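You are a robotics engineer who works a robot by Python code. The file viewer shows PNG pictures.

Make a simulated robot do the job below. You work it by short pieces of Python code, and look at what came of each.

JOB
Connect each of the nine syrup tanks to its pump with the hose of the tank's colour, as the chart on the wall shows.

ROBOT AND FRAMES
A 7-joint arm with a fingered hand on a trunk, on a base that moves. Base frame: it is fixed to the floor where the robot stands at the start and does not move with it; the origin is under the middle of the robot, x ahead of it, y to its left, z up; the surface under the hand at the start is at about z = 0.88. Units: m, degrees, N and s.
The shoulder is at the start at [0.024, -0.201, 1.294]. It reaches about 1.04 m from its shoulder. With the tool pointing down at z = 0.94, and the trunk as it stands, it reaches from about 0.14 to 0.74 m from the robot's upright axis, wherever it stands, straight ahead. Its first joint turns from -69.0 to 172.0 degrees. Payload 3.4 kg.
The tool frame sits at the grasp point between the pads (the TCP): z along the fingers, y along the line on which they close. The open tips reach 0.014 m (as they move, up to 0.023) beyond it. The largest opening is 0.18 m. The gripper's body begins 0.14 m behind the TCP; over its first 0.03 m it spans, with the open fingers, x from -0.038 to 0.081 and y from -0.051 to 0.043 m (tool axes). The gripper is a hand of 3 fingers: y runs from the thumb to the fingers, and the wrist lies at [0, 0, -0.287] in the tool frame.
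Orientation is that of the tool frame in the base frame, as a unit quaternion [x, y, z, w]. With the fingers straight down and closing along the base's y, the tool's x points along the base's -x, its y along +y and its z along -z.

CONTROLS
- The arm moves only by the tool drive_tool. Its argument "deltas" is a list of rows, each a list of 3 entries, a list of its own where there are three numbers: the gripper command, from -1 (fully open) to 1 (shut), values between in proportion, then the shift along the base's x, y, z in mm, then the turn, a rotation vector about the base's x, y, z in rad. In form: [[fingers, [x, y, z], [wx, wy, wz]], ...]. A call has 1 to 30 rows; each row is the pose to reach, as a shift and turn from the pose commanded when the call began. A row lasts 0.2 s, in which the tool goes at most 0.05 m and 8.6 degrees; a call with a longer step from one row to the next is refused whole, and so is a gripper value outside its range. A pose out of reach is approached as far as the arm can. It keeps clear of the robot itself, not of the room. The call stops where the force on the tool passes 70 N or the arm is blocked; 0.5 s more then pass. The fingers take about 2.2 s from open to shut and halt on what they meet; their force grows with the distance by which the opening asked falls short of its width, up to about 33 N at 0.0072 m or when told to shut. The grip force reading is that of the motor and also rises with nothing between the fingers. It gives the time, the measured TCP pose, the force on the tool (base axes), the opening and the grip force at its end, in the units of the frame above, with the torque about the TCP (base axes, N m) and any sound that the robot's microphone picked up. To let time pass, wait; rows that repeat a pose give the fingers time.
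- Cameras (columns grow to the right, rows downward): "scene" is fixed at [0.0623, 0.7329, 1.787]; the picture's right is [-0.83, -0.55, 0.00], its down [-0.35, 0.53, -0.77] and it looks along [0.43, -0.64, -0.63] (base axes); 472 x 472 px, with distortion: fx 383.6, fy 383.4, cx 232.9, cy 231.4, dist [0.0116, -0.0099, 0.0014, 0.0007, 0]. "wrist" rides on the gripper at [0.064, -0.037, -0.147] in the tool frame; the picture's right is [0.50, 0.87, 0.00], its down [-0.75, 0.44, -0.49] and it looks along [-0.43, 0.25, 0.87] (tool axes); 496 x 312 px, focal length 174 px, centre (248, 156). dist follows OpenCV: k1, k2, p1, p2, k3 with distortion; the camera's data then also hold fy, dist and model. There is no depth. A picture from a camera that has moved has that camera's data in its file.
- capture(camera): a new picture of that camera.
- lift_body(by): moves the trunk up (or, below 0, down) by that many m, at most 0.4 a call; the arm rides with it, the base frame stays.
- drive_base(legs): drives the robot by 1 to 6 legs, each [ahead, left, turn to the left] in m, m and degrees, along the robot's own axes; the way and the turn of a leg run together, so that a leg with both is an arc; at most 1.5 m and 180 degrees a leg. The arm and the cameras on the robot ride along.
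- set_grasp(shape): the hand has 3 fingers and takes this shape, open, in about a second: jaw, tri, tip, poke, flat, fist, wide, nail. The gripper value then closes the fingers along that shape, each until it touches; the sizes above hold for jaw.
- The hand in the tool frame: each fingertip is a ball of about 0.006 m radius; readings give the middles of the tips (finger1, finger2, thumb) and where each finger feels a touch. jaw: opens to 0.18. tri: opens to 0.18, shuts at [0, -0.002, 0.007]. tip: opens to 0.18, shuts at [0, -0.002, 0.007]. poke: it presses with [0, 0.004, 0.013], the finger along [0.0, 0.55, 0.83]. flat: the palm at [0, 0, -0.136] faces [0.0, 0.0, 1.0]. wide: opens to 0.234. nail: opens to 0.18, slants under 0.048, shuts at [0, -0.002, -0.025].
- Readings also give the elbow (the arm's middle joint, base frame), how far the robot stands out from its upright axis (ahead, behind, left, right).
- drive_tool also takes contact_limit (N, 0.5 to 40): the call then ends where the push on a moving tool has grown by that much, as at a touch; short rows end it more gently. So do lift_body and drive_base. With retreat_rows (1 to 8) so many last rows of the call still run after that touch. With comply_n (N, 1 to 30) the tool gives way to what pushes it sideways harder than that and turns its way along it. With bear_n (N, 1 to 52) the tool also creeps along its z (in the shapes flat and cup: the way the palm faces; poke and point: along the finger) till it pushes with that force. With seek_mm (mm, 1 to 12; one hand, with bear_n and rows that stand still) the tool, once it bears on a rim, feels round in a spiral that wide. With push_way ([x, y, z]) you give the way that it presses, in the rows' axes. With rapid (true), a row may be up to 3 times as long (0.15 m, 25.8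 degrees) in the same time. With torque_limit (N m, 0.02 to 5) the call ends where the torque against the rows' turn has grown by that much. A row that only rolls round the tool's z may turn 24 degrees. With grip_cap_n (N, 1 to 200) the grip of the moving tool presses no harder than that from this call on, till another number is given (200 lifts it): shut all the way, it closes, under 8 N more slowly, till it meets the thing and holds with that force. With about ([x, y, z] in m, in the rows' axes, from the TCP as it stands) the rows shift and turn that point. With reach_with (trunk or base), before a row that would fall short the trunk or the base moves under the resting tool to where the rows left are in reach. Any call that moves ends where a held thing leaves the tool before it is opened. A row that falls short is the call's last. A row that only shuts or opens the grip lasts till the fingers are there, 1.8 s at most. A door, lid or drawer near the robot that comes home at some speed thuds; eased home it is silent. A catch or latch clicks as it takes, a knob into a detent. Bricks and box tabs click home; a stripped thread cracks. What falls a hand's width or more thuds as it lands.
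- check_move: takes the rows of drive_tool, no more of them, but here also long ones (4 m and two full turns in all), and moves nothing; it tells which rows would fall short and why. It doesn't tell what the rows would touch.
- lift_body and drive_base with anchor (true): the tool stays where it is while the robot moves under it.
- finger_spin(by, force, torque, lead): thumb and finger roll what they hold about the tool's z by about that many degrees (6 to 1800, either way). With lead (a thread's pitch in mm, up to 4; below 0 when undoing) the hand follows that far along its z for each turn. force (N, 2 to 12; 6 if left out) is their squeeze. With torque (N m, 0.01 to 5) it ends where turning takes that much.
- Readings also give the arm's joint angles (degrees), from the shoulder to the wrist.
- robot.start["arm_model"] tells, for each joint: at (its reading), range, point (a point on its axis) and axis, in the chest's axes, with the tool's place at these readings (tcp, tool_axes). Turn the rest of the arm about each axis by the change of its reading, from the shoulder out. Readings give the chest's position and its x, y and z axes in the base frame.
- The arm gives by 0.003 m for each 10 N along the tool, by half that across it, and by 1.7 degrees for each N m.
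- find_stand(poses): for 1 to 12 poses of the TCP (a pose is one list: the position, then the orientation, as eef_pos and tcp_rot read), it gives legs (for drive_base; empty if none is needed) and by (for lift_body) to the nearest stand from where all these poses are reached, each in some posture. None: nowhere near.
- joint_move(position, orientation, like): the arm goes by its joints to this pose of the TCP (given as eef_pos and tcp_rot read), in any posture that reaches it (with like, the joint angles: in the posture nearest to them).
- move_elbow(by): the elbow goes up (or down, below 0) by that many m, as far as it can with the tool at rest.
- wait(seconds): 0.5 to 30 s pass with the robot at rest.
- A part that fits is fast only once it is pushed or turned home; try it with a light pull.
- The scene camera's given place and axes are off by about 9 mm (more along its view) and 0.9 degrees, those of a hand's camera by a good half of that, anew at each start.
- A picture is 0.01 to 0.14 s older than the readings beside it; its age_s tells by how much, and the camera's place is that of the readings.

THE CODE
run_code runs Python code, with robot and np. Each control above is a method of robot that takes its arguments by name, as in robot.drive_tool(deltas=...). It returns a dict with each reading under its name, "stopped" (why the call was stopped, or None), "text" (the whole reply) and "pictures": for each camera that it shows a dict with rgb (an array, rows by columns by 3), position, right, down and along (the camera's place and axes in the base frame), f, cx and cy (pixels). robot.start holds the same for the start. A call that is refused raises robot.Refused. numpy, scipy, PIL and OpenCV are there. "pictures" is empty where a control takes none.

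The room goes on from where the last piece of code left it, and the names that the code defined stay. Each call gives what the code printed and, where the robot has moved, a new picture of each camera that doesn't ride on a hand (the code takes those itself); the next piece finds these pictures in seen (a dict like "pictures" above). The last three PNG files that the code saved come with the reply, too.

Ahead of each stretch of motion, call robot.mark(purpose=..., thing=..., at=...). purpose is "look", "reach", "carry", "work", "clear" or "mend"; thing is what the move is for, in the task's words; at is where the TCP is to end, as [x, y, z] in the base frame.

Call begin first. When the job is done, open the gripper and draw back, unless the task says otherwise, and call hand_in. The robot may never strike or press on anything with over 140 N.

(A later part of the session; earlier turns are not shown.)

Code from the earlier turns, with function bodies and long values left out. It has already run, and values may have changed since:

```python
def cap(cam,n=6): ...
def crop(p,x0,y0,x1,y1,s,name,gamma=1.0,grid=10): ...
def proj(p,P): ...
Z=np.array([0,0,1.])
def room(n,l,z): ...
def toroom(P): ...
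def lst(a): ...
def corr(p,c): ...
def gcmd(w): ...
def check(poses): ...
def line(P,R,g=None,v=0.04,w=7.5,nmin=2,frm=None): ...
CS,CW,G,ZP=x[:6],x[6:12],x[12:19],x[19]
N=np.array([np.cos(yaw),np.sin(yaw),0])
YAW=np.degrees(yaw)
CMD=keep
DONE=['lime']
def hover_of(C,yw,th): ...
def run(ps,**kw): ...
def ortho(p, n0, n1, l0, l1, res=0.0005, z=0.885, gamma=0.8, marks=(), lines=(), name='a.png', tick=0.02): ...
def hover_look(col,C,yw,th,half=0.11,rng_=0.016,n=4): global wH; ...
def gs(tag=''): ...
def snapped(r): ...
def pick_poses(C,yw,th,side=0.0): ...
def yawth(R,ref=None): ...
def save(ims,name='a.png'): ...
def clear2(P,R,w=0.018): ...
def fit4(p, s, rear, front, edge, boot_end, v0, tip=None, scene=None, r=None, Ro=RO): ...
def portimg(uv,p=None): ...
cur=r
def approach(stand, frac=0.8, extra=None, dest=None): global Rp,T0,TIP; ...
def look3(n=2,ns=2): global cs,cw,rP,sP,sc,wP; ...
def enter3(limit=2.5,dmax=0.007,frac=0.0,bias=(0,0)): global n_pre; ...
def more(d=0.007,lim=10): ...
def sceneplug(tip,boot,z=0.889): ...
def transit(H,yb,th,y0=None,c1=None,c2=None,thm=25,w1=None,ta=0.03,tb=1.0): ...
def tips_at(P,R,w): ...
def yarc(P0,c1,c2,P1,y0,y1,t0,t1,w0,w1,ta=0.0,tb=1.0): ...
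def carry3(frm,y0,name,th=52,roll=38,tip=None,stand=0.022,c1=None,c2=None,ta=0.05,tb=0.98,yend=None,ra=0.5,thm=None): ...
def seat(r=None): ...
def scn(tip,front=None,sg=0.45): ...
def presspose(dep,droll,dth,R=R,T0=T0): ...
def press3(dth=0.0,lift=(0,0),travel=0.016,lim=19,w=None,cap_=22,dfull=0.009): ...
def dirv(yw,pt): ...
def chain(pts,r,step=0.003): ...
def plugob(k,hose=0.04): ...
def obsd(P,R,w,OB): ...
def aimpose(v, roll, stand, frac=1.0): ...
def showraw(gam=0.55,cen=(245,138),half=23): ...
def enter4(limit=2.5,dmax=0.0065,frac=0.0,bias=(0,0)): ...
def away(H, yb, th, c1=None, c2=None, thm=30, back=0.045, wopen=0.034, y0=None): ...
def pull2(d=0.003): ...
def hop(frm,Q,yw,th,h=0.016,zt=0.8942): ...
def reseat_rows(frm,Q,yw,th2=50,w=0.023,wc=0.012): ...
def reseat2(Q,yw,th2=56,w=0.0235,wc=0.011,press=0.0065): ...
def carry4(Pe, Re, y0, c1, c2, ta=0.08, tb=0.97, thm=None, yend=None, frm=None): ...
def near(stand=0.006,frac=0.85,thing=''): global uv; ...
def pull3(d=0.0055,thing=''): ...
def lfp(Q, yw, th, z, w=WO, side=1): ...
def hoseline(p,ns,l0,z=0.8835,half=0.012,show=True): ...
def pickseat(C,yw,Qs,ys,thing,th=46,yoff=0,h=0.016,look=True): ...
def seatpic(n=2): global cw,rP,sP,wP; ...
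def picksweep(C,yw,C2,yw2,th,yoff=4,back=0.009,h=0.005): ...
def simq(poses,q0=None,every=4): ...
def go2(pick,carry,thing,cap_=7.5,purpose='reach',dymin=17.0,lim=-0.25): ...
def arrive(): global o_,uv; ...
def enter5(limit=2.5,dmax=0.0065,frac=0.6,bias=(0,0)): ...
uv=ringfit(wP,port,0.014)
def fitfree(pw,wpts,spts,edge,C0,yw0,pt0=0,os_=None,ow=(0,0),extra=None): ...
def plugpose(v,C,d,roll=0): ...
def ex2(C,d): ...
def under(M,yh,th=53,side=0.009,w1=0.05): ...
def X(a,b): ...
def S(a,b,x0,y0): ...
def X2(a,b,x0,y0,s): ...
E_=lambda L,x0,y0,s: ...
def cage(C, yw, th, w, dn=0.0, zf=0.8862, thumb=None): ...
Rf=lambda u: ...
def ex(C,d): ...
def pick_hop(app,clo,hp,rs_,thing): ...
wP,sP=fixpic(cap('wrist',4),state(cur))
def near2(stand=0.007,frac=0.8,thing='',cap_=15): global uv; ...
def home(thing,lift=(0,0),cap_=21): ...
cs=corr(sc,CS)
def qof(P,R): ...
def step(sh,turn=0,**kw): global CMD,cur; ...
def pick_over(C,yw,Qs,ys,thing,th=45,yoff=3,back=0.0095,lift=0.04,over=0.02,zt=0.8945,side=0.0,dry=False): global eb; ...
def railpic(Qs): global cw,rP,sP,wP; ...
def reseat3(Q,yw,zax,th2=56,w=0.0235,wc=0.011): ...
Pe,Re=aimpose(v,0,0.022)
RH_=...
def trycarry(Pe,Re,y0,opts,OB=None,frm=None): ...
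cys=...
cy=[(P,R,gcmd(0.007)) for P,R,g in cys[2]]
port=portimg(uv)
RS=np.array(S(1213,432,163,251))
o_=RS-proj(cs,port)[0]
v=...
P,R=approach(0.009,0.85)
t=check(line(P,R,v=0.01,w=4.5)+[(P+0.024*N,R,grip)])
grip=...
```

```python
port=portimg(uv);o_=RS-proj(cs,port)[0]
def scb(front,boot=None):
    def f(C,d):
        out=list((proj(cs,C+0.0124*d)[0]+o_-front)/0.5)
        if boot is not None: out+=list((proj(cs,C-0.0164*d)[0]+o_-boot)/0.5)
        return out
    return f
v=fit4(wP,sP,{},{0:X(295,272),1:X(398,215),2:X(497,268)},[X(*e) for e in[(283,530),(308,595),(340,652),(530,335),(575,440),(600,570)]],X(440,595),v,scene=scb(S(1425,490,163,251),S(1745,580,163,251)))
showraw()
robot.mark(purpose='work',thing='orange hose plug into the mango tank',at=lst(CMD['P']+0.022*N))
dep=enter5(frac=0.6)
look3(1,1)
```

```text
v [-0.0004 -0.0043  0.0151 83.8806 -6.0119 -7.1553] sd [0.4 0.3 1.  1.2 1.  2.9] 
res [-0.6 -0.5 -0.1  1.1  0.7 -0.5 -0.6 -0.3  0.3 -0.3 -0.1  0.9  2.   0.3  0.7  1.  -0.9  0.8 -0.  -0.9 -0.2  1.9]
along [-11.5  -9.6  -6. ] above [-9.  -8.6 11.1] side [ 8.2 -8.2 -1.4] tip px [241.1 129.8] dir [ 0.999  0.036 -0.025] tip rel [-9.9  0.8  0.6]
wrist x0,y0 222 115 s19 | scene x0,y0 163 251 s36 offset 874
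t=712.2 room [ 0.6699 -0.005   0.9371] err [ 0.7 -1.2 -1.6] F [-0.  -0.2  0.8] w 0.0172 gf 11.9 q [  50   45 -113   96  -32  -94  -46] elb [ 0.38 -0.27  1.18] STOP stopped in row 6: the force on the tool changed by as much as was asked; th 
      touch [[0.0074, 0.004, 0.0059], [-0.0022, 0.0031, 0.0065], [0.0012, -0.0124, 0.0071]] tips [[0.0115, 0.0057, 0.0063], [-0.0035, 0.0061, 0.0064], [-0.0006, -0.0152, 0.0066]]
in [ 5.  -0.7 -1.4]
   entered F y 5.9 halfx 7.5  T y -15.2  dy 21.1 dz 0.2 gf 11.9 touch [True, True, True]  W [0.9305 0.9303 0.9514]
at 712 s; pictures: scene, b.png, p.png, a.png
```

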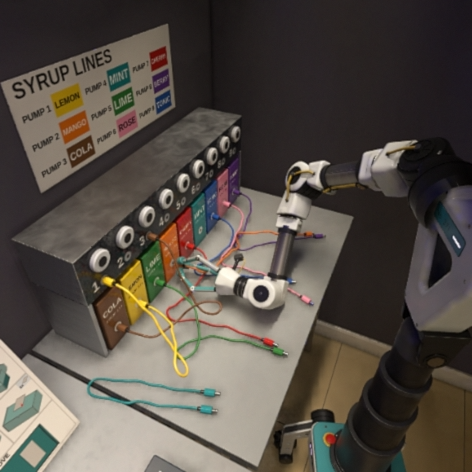

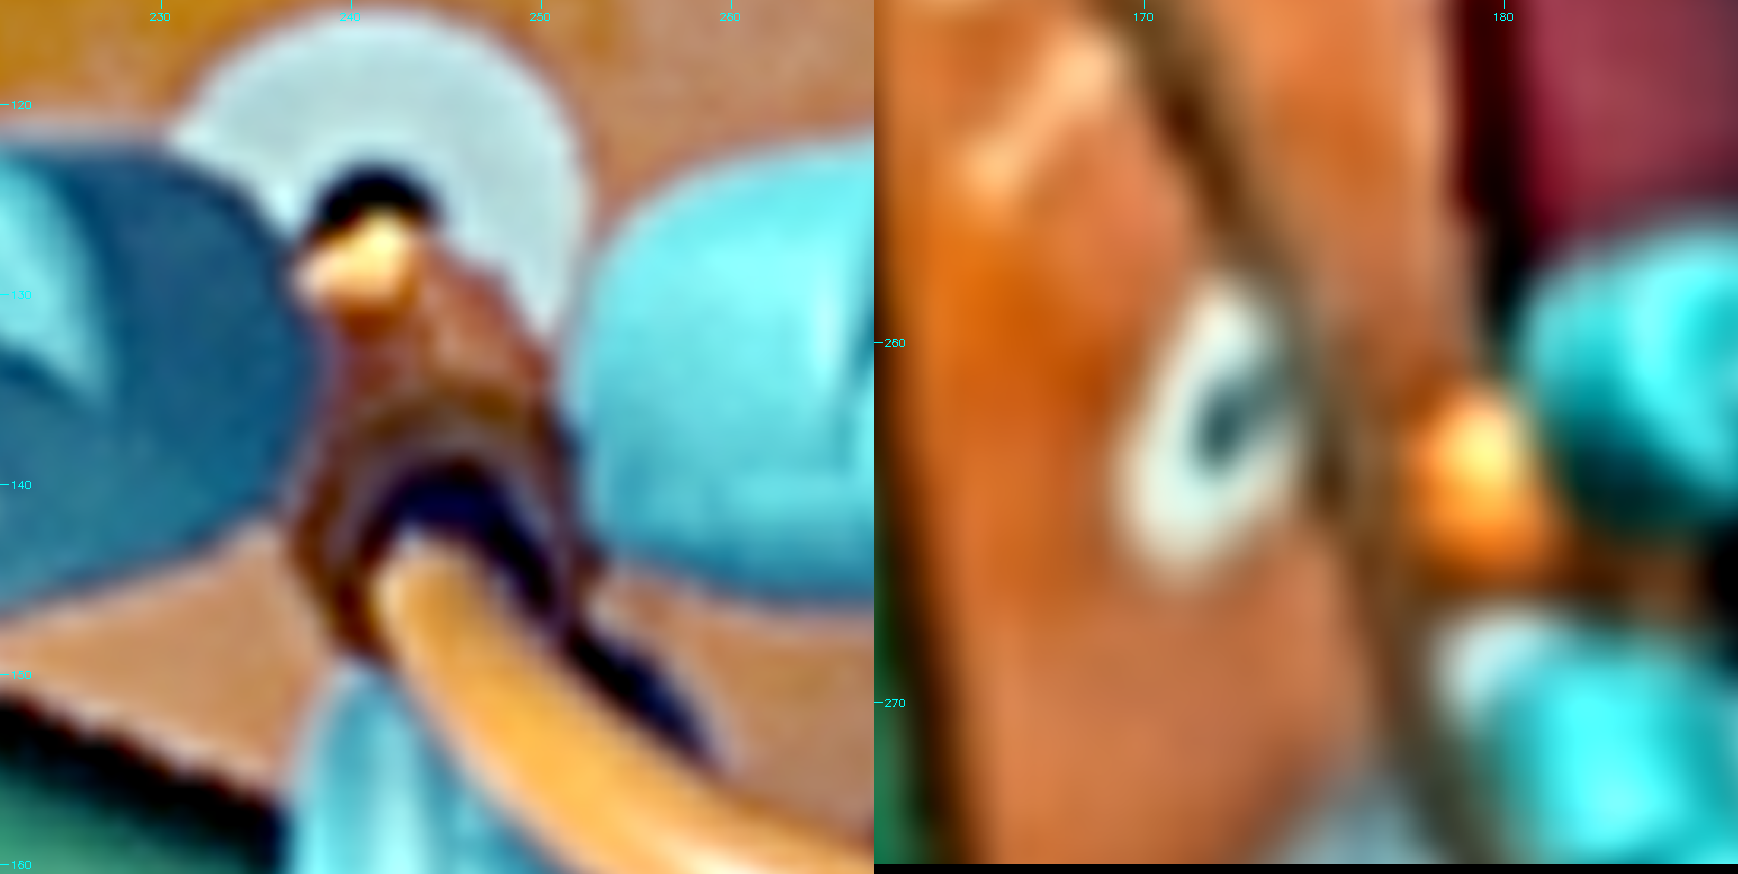

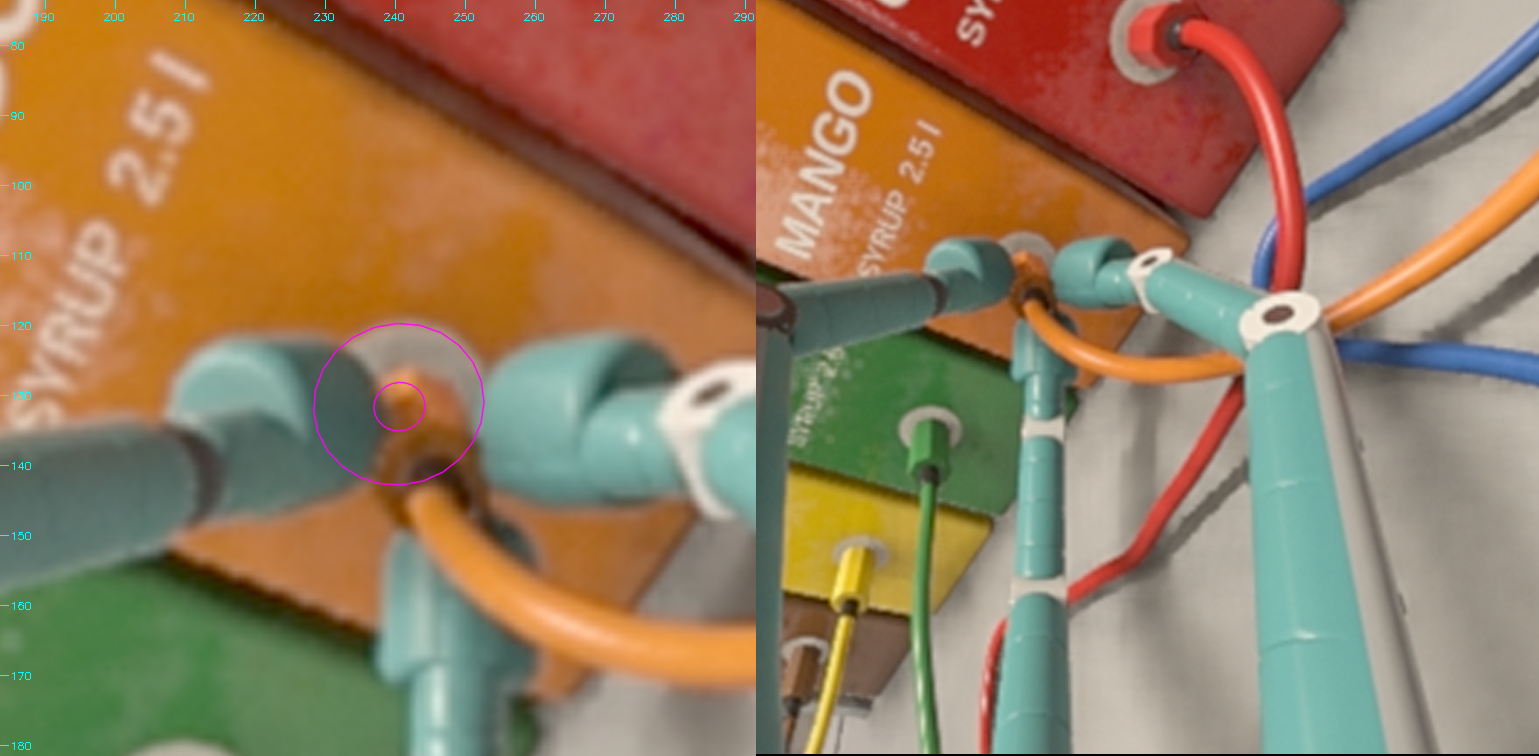

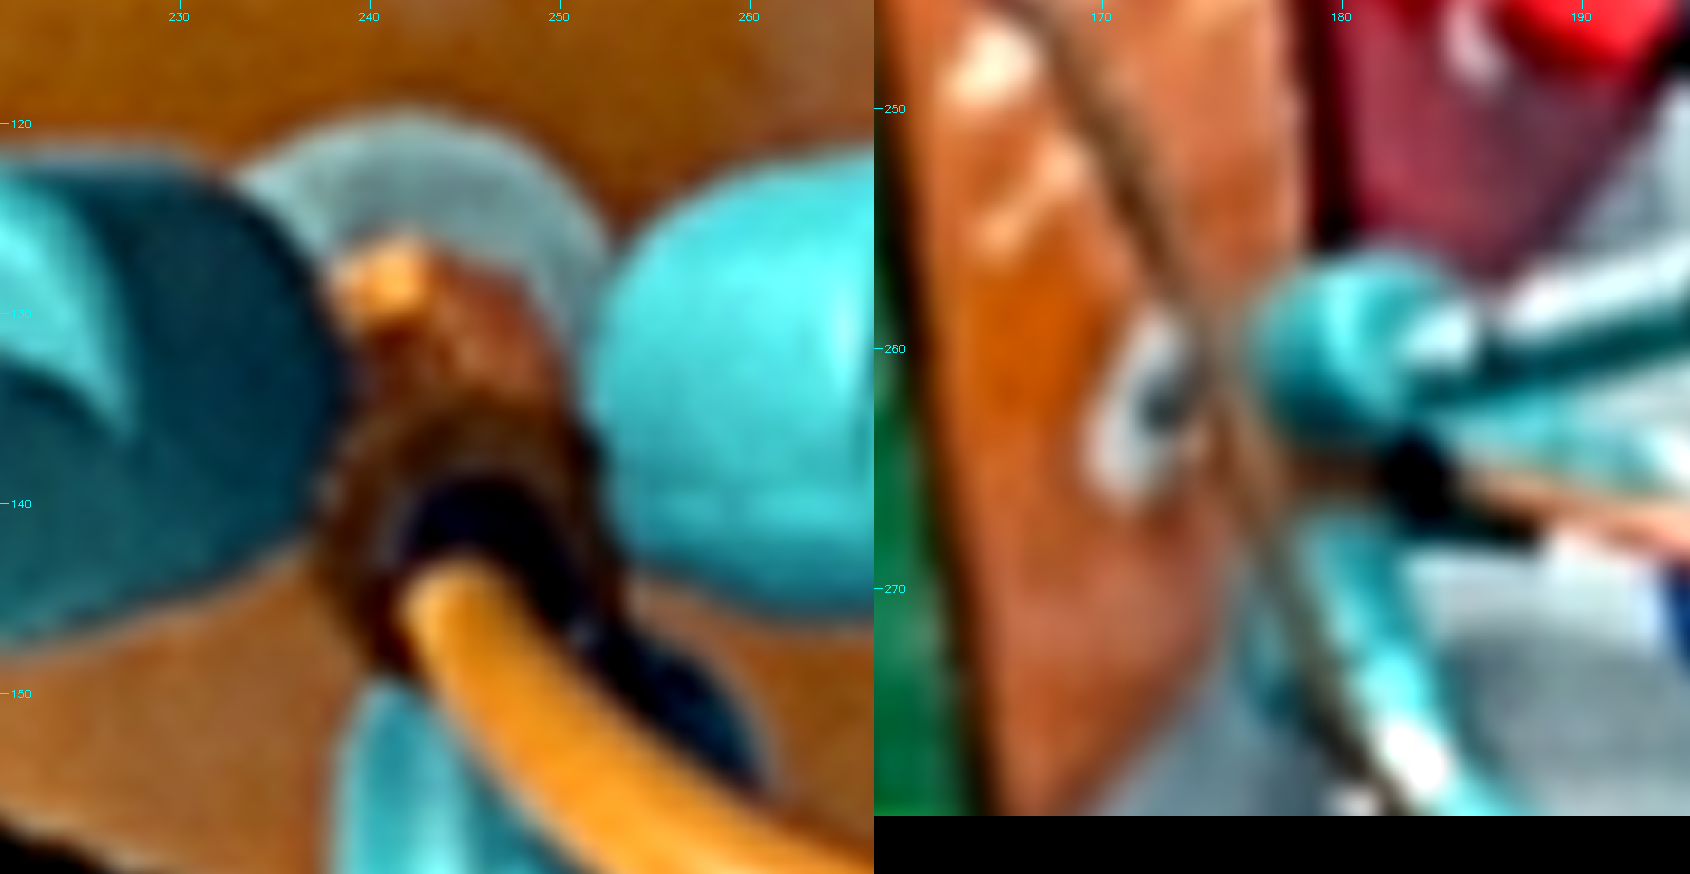

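```python
def home(thing,lift=(0,0),cap_=21,w=0.011):
    r=press3(dth=0,lift=lift,travel=0.020,lim=21,w=w,cap_=cap_);sn=snapped(r)
    if not sn and r.get('touch') and all(u is not None for u in r['touch']):
        r=more();sn=snapped(r);print(r.get('heard'))
    if sn: pull3(thing=thing);gs('pulled')
    look3(1,2);return sn
home('orange plug in the mango tank',lift=(0.0005,0.001),cap_=17,w=0.004)
```

```text
clear [[0.0207, 0.1617], [0.0184, 0.1605], [0.0154, 0.1589], [0.0124, 0.1574], [0.0094, 0.1562]]
t=714.3 room [ 0.6825 -0.0035  0.9398] err [-6.7 -0.2  0.1] F [-14.   -0.5   0.1] w 0.0178 gf 17.4 q [  51   45 -113   95  -32  -92  -46] elb [ 0.38 -0.27  1.18]  HEARD snap
      touch [[0.0081, 0.004, 0.0066], [-0.0019, 0.0051, 0.0047], [0.0006, -0.011, 0.0054]] tips [[0.011, 0.0048, 0.0056], [-0.0028, 0.0082, 0.0052], [-0.0004, -0.0141, 0.0048]]
fingers went [12.6  1.5  2.7] snap
   pressed F y 6.5 halfx 6.9  T y -14.1  dy 20.6 dz -0.6 gf 17.4 touch [True, True, True]  W [0.9342 0.9311 0.9532]
pull: F [ 4.4  0.9 -1.9] went back mm 1.1 None None
   pulled F y 6.5 halfx 6.9  T y -13.7  dy 20.2 dz -1.0 gf 16.7 touch [True, True, True]  W [0.9337 0.932  0.9531]
at 715 s; pictures: scene, p.png, a.png
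```

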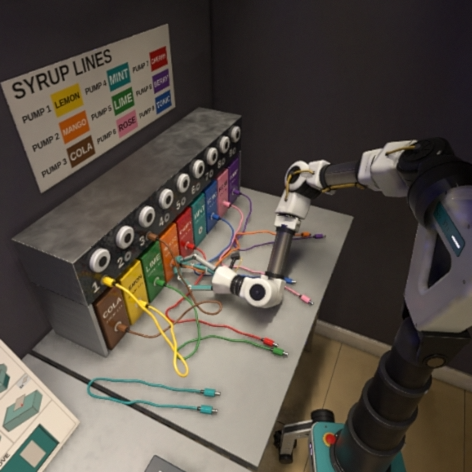

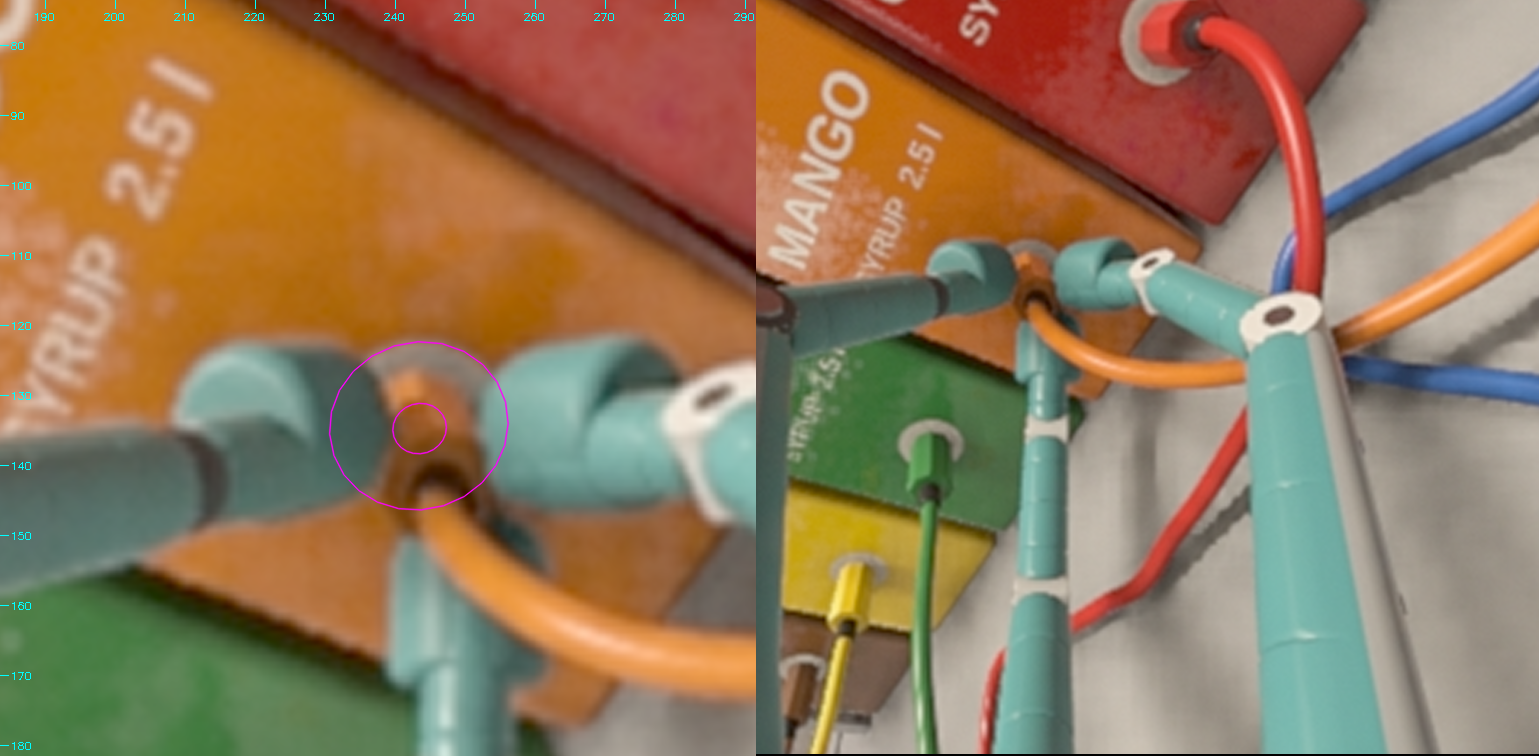

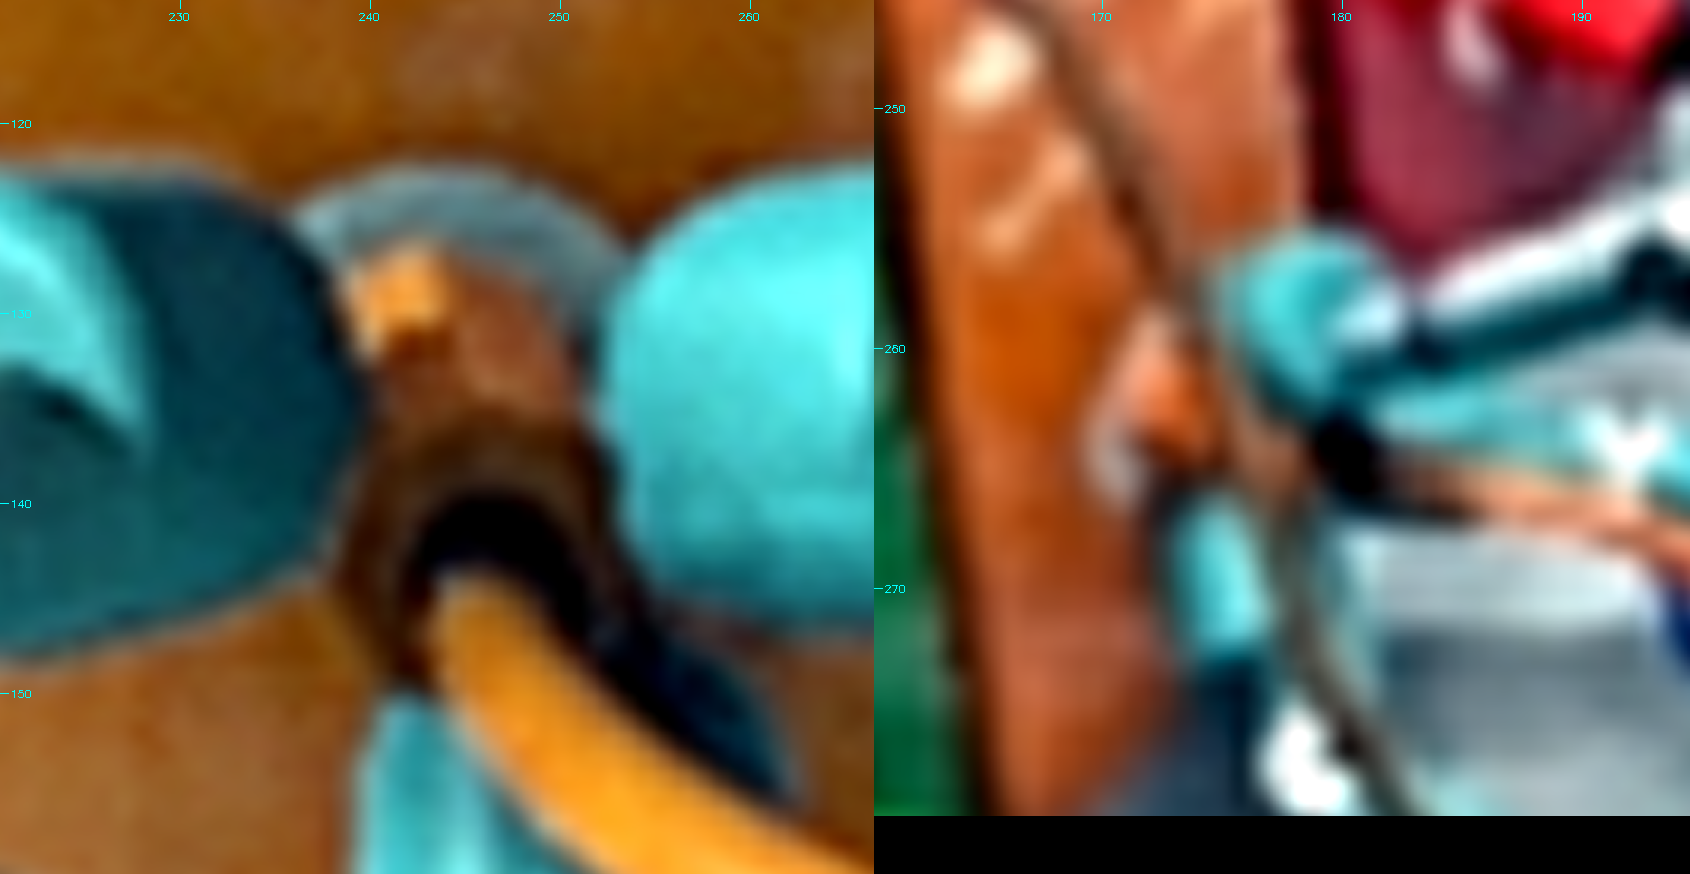

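```python
DONE.append('mango')
sc=cap('scene',6);cs=corr(sc,CS);wH=cap('wrist',3)
o=ortho(sc,0.22,0.72,-0.60,0.10,res=0.0006,z=0.885,name='o.png',tick=0.05)
save([crop(sc,190,185,350,315,7,None,0.8)],'a.png');save([crop(wH,0,0,496,312,3,None,0.8,grid=20)],'b.png')
```

```text
at 715 s; pictures: o.png, a.png, b.png
```

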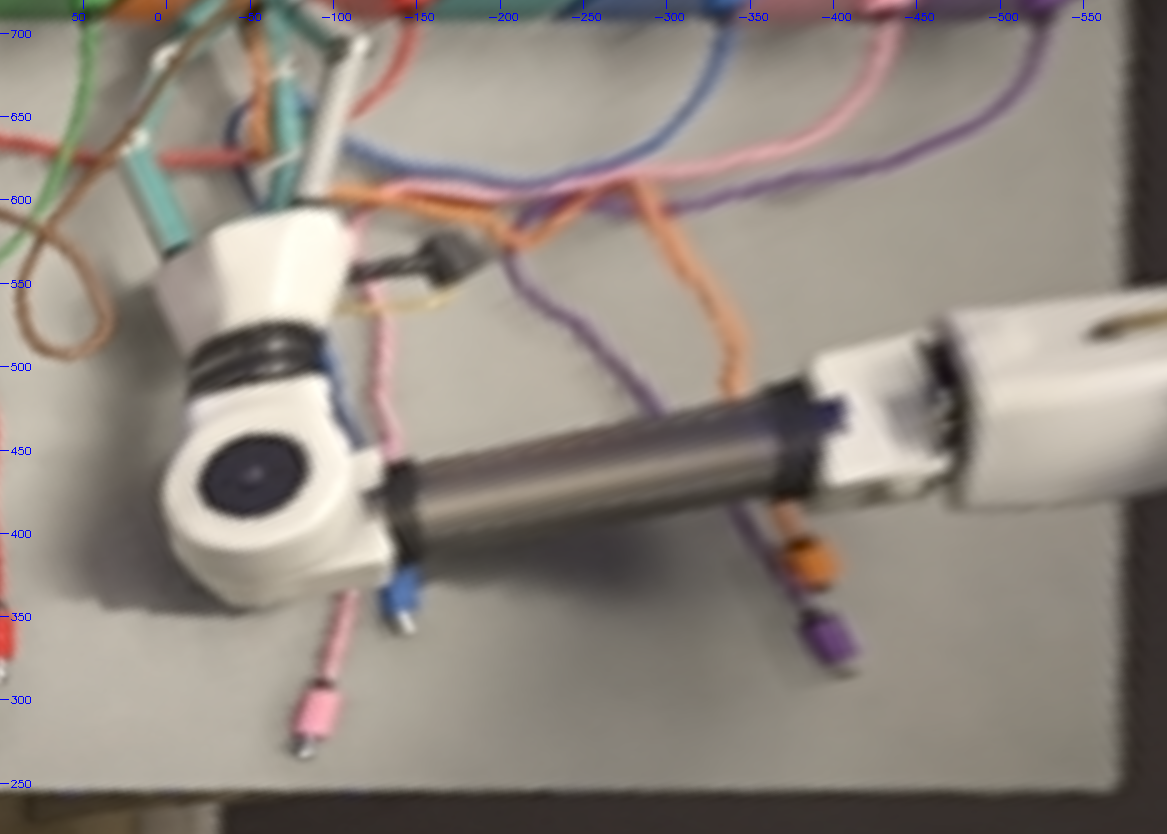

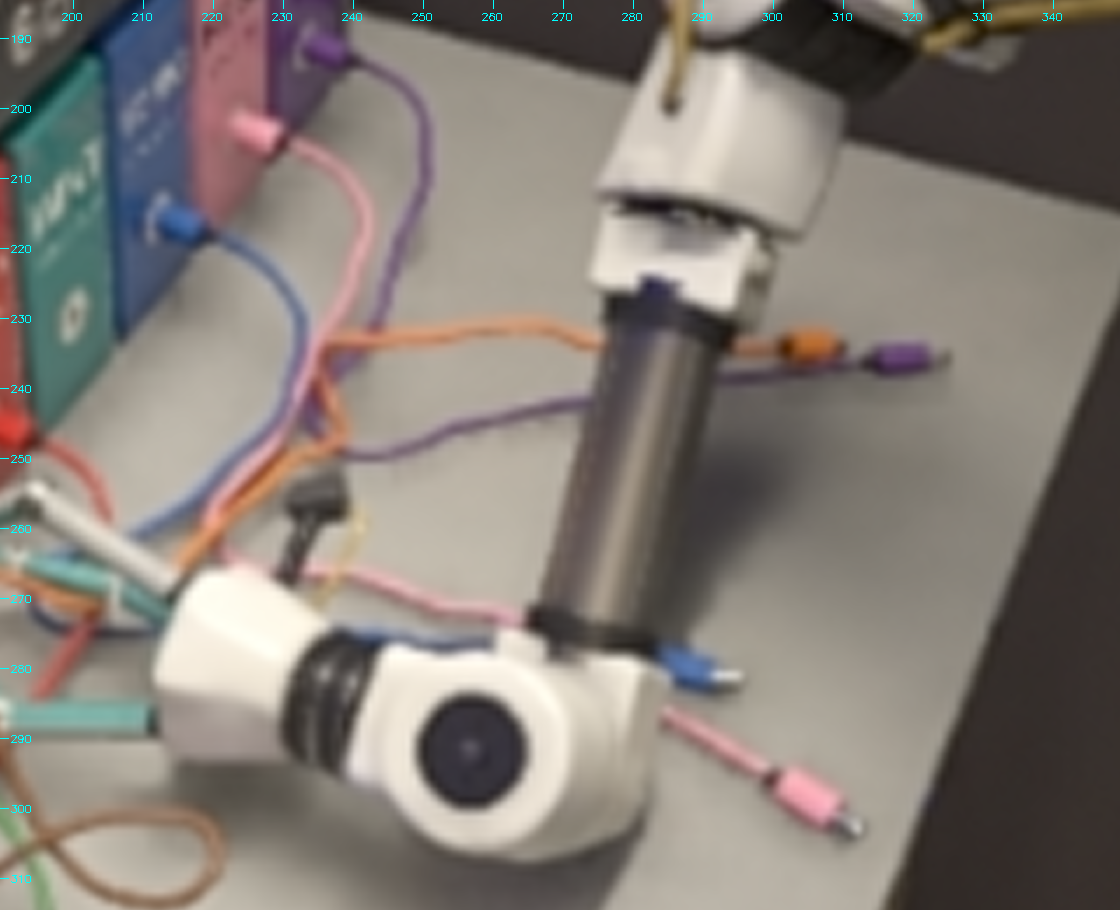

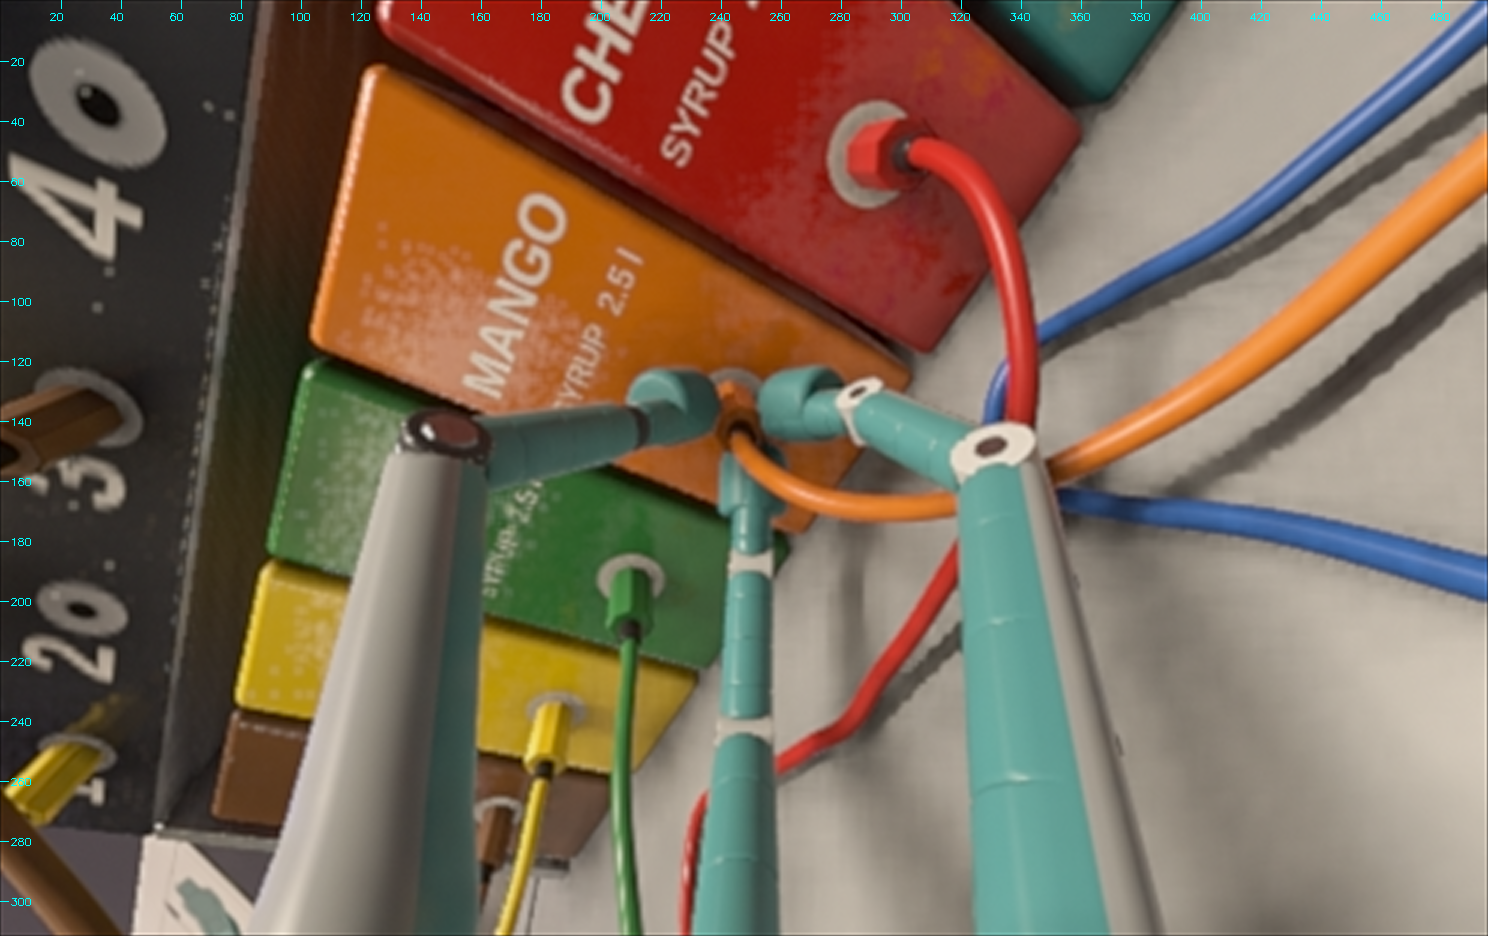

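```python
O2=room(0.382,-0.387,0.888);y_=206+YAW
H,RH=hover_of(O2,y_,46);H=H+0.004*Z
def tryaway(H,y_,th,opts):
    out=[]
    for c1,c2,thm in opts:
        ps=away(H,y_,th,c1=room(*c1),c2=room(*c2),thm=thm);k=int(np.ceil(len(ps)/30));t=check(ps[::-1][::k][::-1]).split('\nfingertips')[0]
        print(c1,c2,thm,len(ps),np.array([clear2(P,R,0.04) for P,R,g in ps[4:]]).min(0).round(3),t[:120]);out.append(ps)
    return out
pss=tryaway(H,y_,46,[((-0.09,-0.03,0.09),(0.05,0.0,0.10),38),((-0.08,-0.05,0.10),(0.07,0.02,0.09),42),((-0.09,-0.08,0.10),(0.06,0.0,0.09),35)])
print([np.round(toroom(P),3).tolist() for P,R,g in pss[0][:12]])
```

```text
(-0.09, -0.03, 0.09) (0.05, 0.0, 0.1) 38 32 [0.027 0.043 0.034 0.244] every row is in reach
(-0.08, -0.05, 0.1) (0.07, 0.02, 0.09) 42 31 [0.027 0.043 0.035 0.244] every row is in reach
(-0.09, -0.08, 0.1) (0.06, 0.0, 0.09) 35 34 [0.026 0.043 0.034 0.244] every row is in reach
[[0.681, -0.003, 0.94], [0.678, -0.003, 0.94], [0.67, -0.002, 0.941], [0.668, -0.003, 0.943], [0.662, -0.005, 0.948], [0.653, -0.011, 0.956], [0.642, -0.019, 0.965], [0.631, -0.03, 0.973], [0.62, -0.043, 0.981], [0.608, -0.058, 0.988], [0.596, -0.074, 0.994], [0.585, -0.092, 0.999]]
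at 715 s; pictures: scene
```

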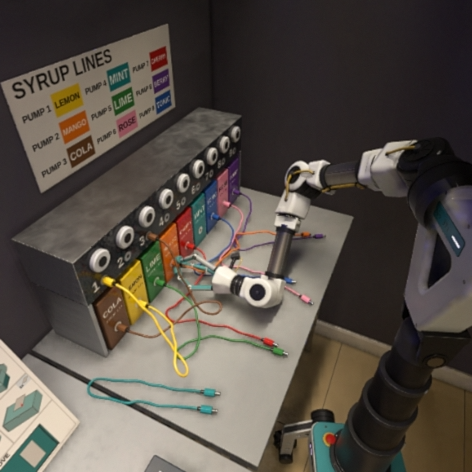

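```python
ps=tryaway(H,y_,46,[((-0.085,-0.015,0.10),(0.06,0.0,0.09),42)])[0]
def go_hover(ps,left,thing,at):
    robot.mark(purpose='clear',thing=left,at=lst(ps[6][0]))
    r=run(ps[:2])
    robot.mark(purpose='reach',thing=thing,at=lst(at));return run(ps[2:])
r=go_hover(ps,'orange plug in the mango tank','free orange hose plug',pick_poses(O2,y_,46)[0])
a=hover_look('o',O2,y_,46)
```

```text
(-0.085, -0.015, 0.1) (0.06, 0.0, 0.09) 42 31 [0.027 0.043 0.035 0.244] every row is in reach
t=716.3 room [ 0.6793 -0.0019  0.9404] err [0.9 1.2 0.4] F [0.2 0.5 0.1] w 0.0352 gf 0.0 q [  50   45 -112   96  -32  -93  -47] elb [ 0.38 -0.27  1.18]  
t=723.1 room [ 0.4011 -0.3791  0.9439] err [ 0.3 -1.3  0.2] F [-0.1 -0.7  0. ] w 0.0639 gf 0.2 q [  46   -4   73   79  -90 -103  -78] elb [ 0.35 -0.01  1.12]  
(array([ 0.4224, -0.3084,  0.8881]), np.float64(234.7509388773137), 0) [ 0.3706 -0.3691  0.8881]
at 724 s; pictures: scene, a.png
```

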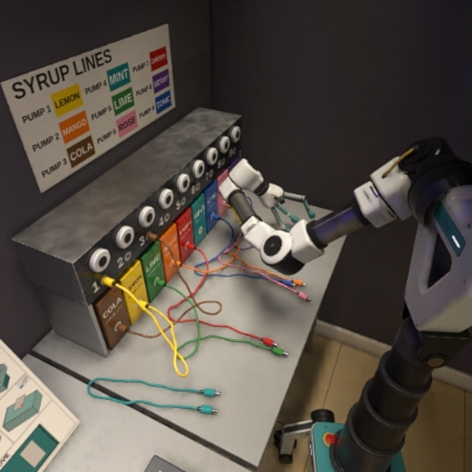

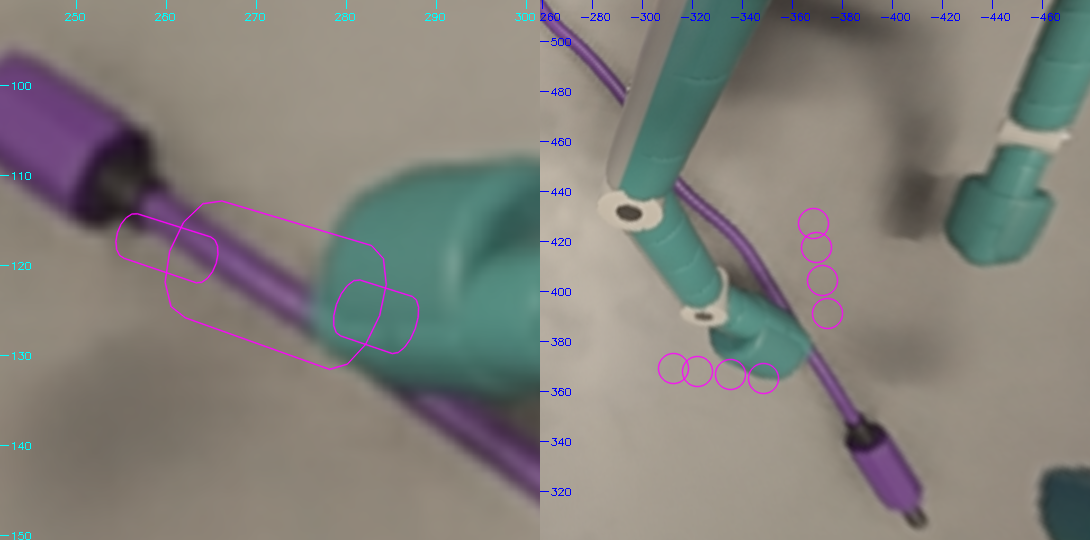

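```python
sc=cap('scene',6);cs=corr(sc,CS)
o=ortho(sc,0.22,0.72,-0.45,0.25,res=0.0006,z=0.885,name='o.png',tick=0.05)
save([crop(sc,150,195,335,335,7.5,None,0.8)],'a.png');save([crop(wH,0,0,496,312,3,None,0.8,grid=20)],'b.png');print(cur['text'])
```

```text
time: 723.1
eef_pos: [0.4541, -0.3137, 0.9439]
tcp_rot: [0.425, 0.816, -0.346, -0.181]
ft_force: [0.0, -0.7, 0.0]
moment: [-0.01, -0.02, -0.02]
gripper_width: 0.0639
grip_force: 0.2
shape: tri
fingertips: [[0.0339, 0.021, 0.0062], [-0.0342, 0.0201, 0.0071], [0.0001, -0.0393, 0.0087]]
joint angles: [46.3, -4.3, 73.4, 78.7, -89.6, -103.4, -77.9]
elbow: [0.3525, 0.0424, 1.1179]
joints allow a turn about the tool's z of: [250.0, -90.0]
trunk travel left (down, up): [-0.482, 0.061]
robot x, y, heading: [-0.0165, 0.0629, 30.2]
stands out: [0.528, 0.288, 0.266, 0.627]
chest position: [-0.0087, 0.0607, 1.3766]
chest axes: [[0.8651, 0.5016, -0.0046], [-0.5015, 0.8651, 0.0042], [0.0061, -0.0013, 1.0]]
at 725 s; pictures: o.png, a.png, b.png
```

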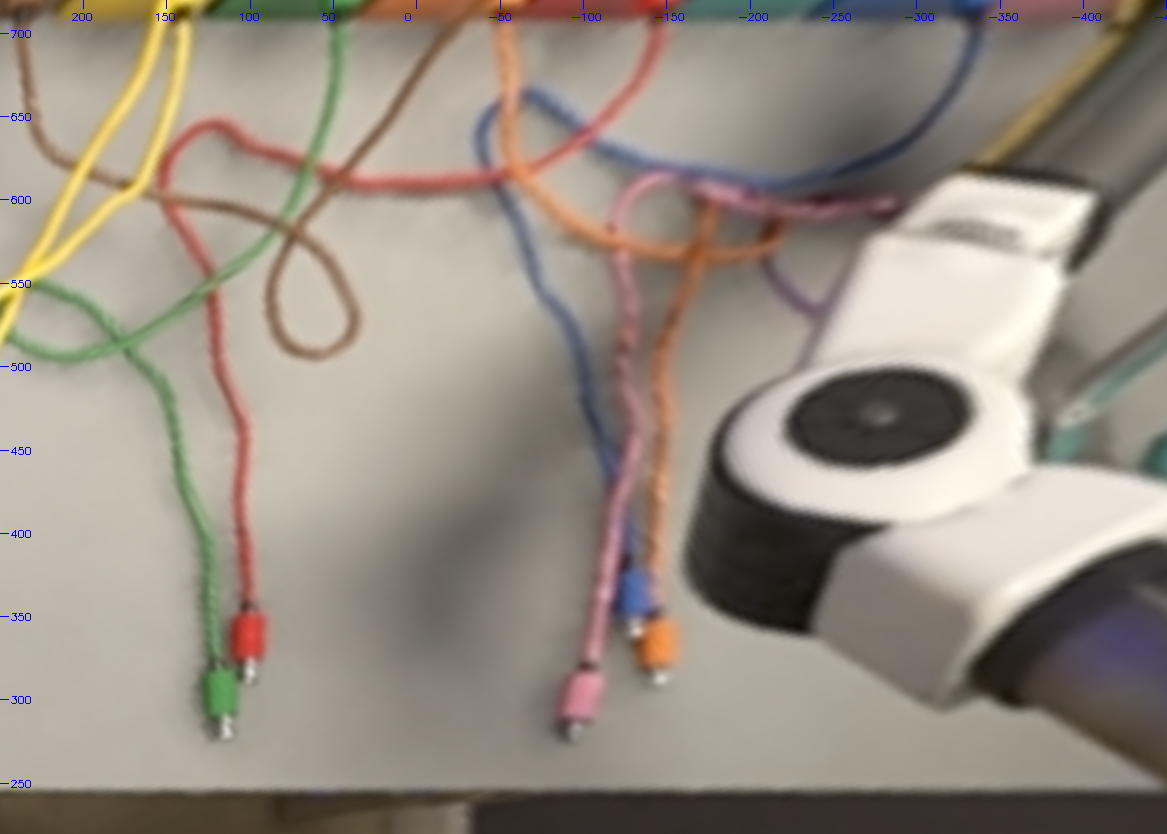

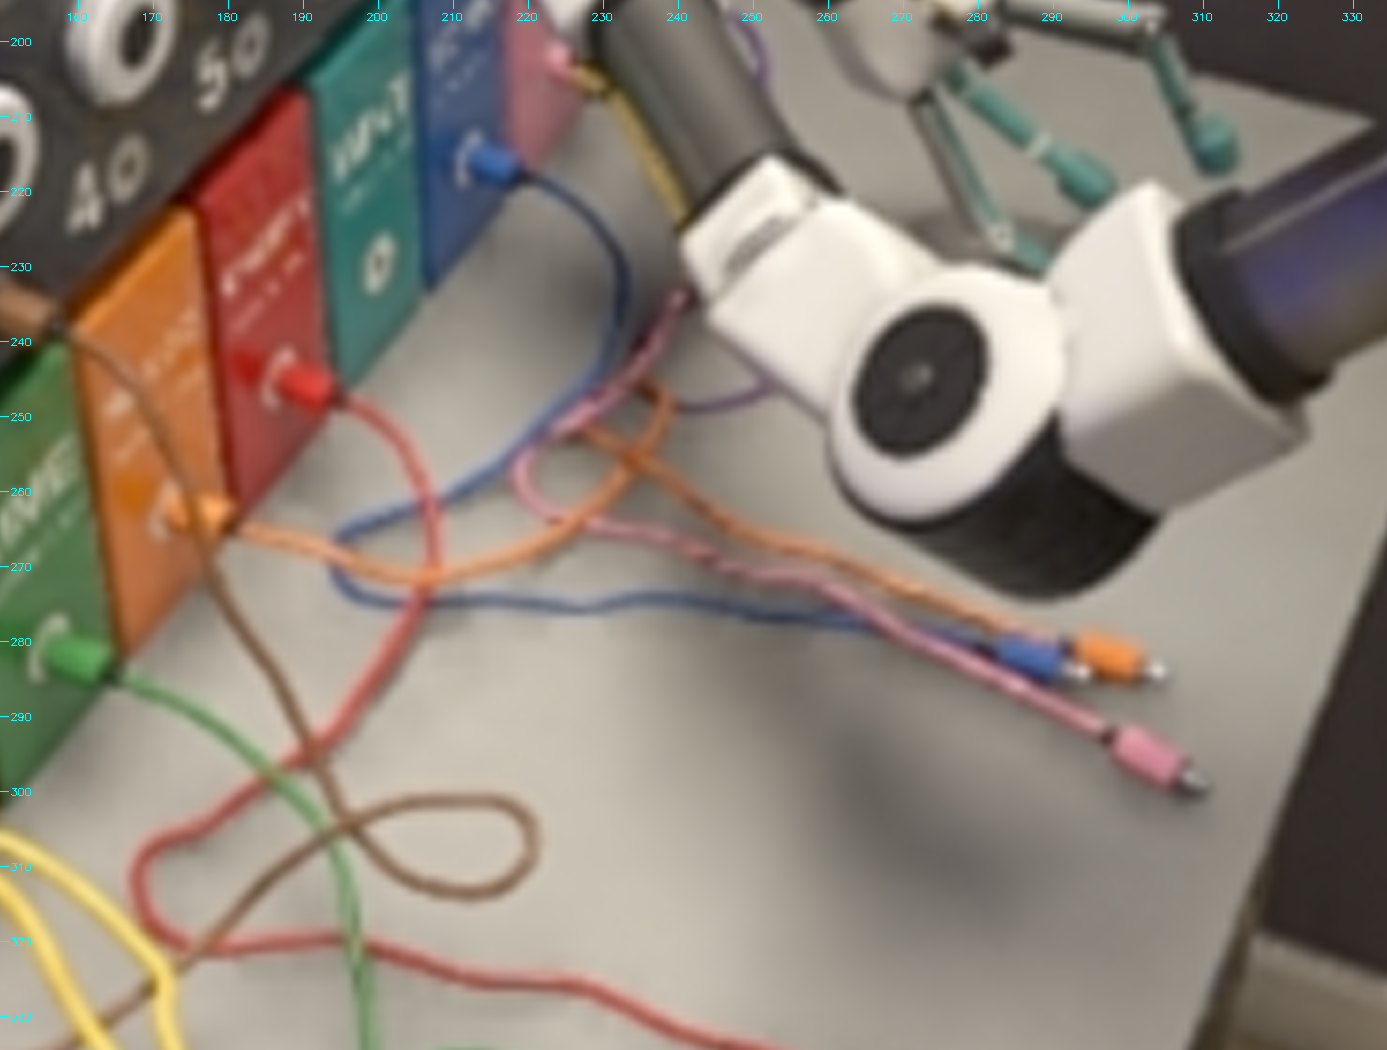

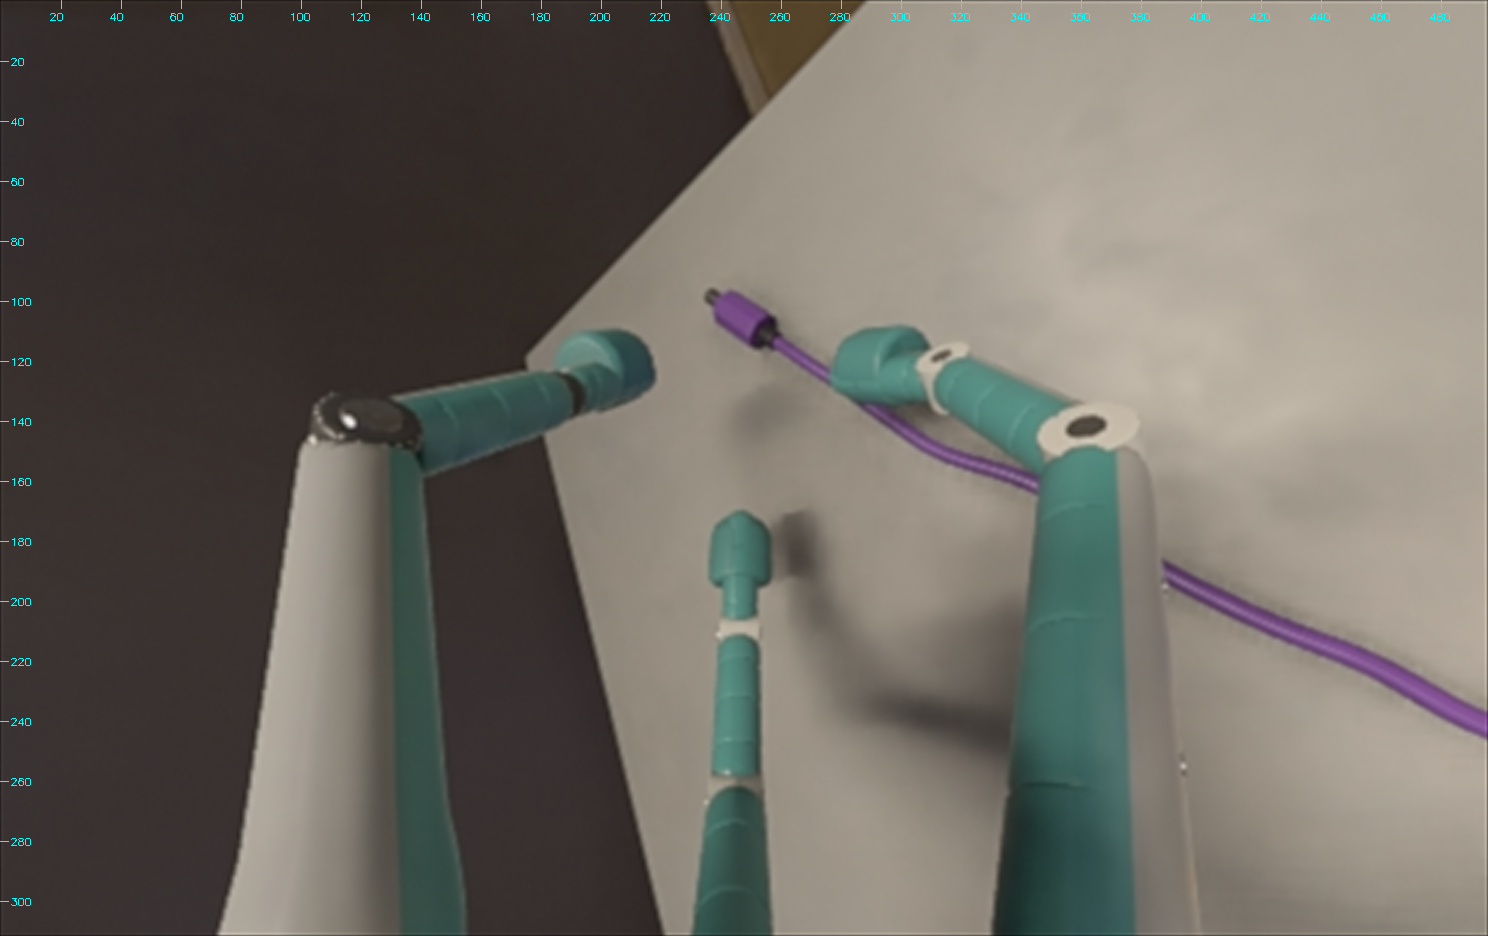

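```python
sc=cap('scene',4);wH=cap('wrist',3)
from PIL import Image
Image.fromarray(np.clip(sc['rgb'],0,255).astype('uint8')).resize((1416,1416),Image.LANCZOS).save('s.png')
Image.fromarray(np.clip(wH['rgb'],0,255).astype('uint8')).resize((1488,936),Image.LANCZOS).save('w.png')
```

```text
at 725 s; pictures: s.png, w.png
```

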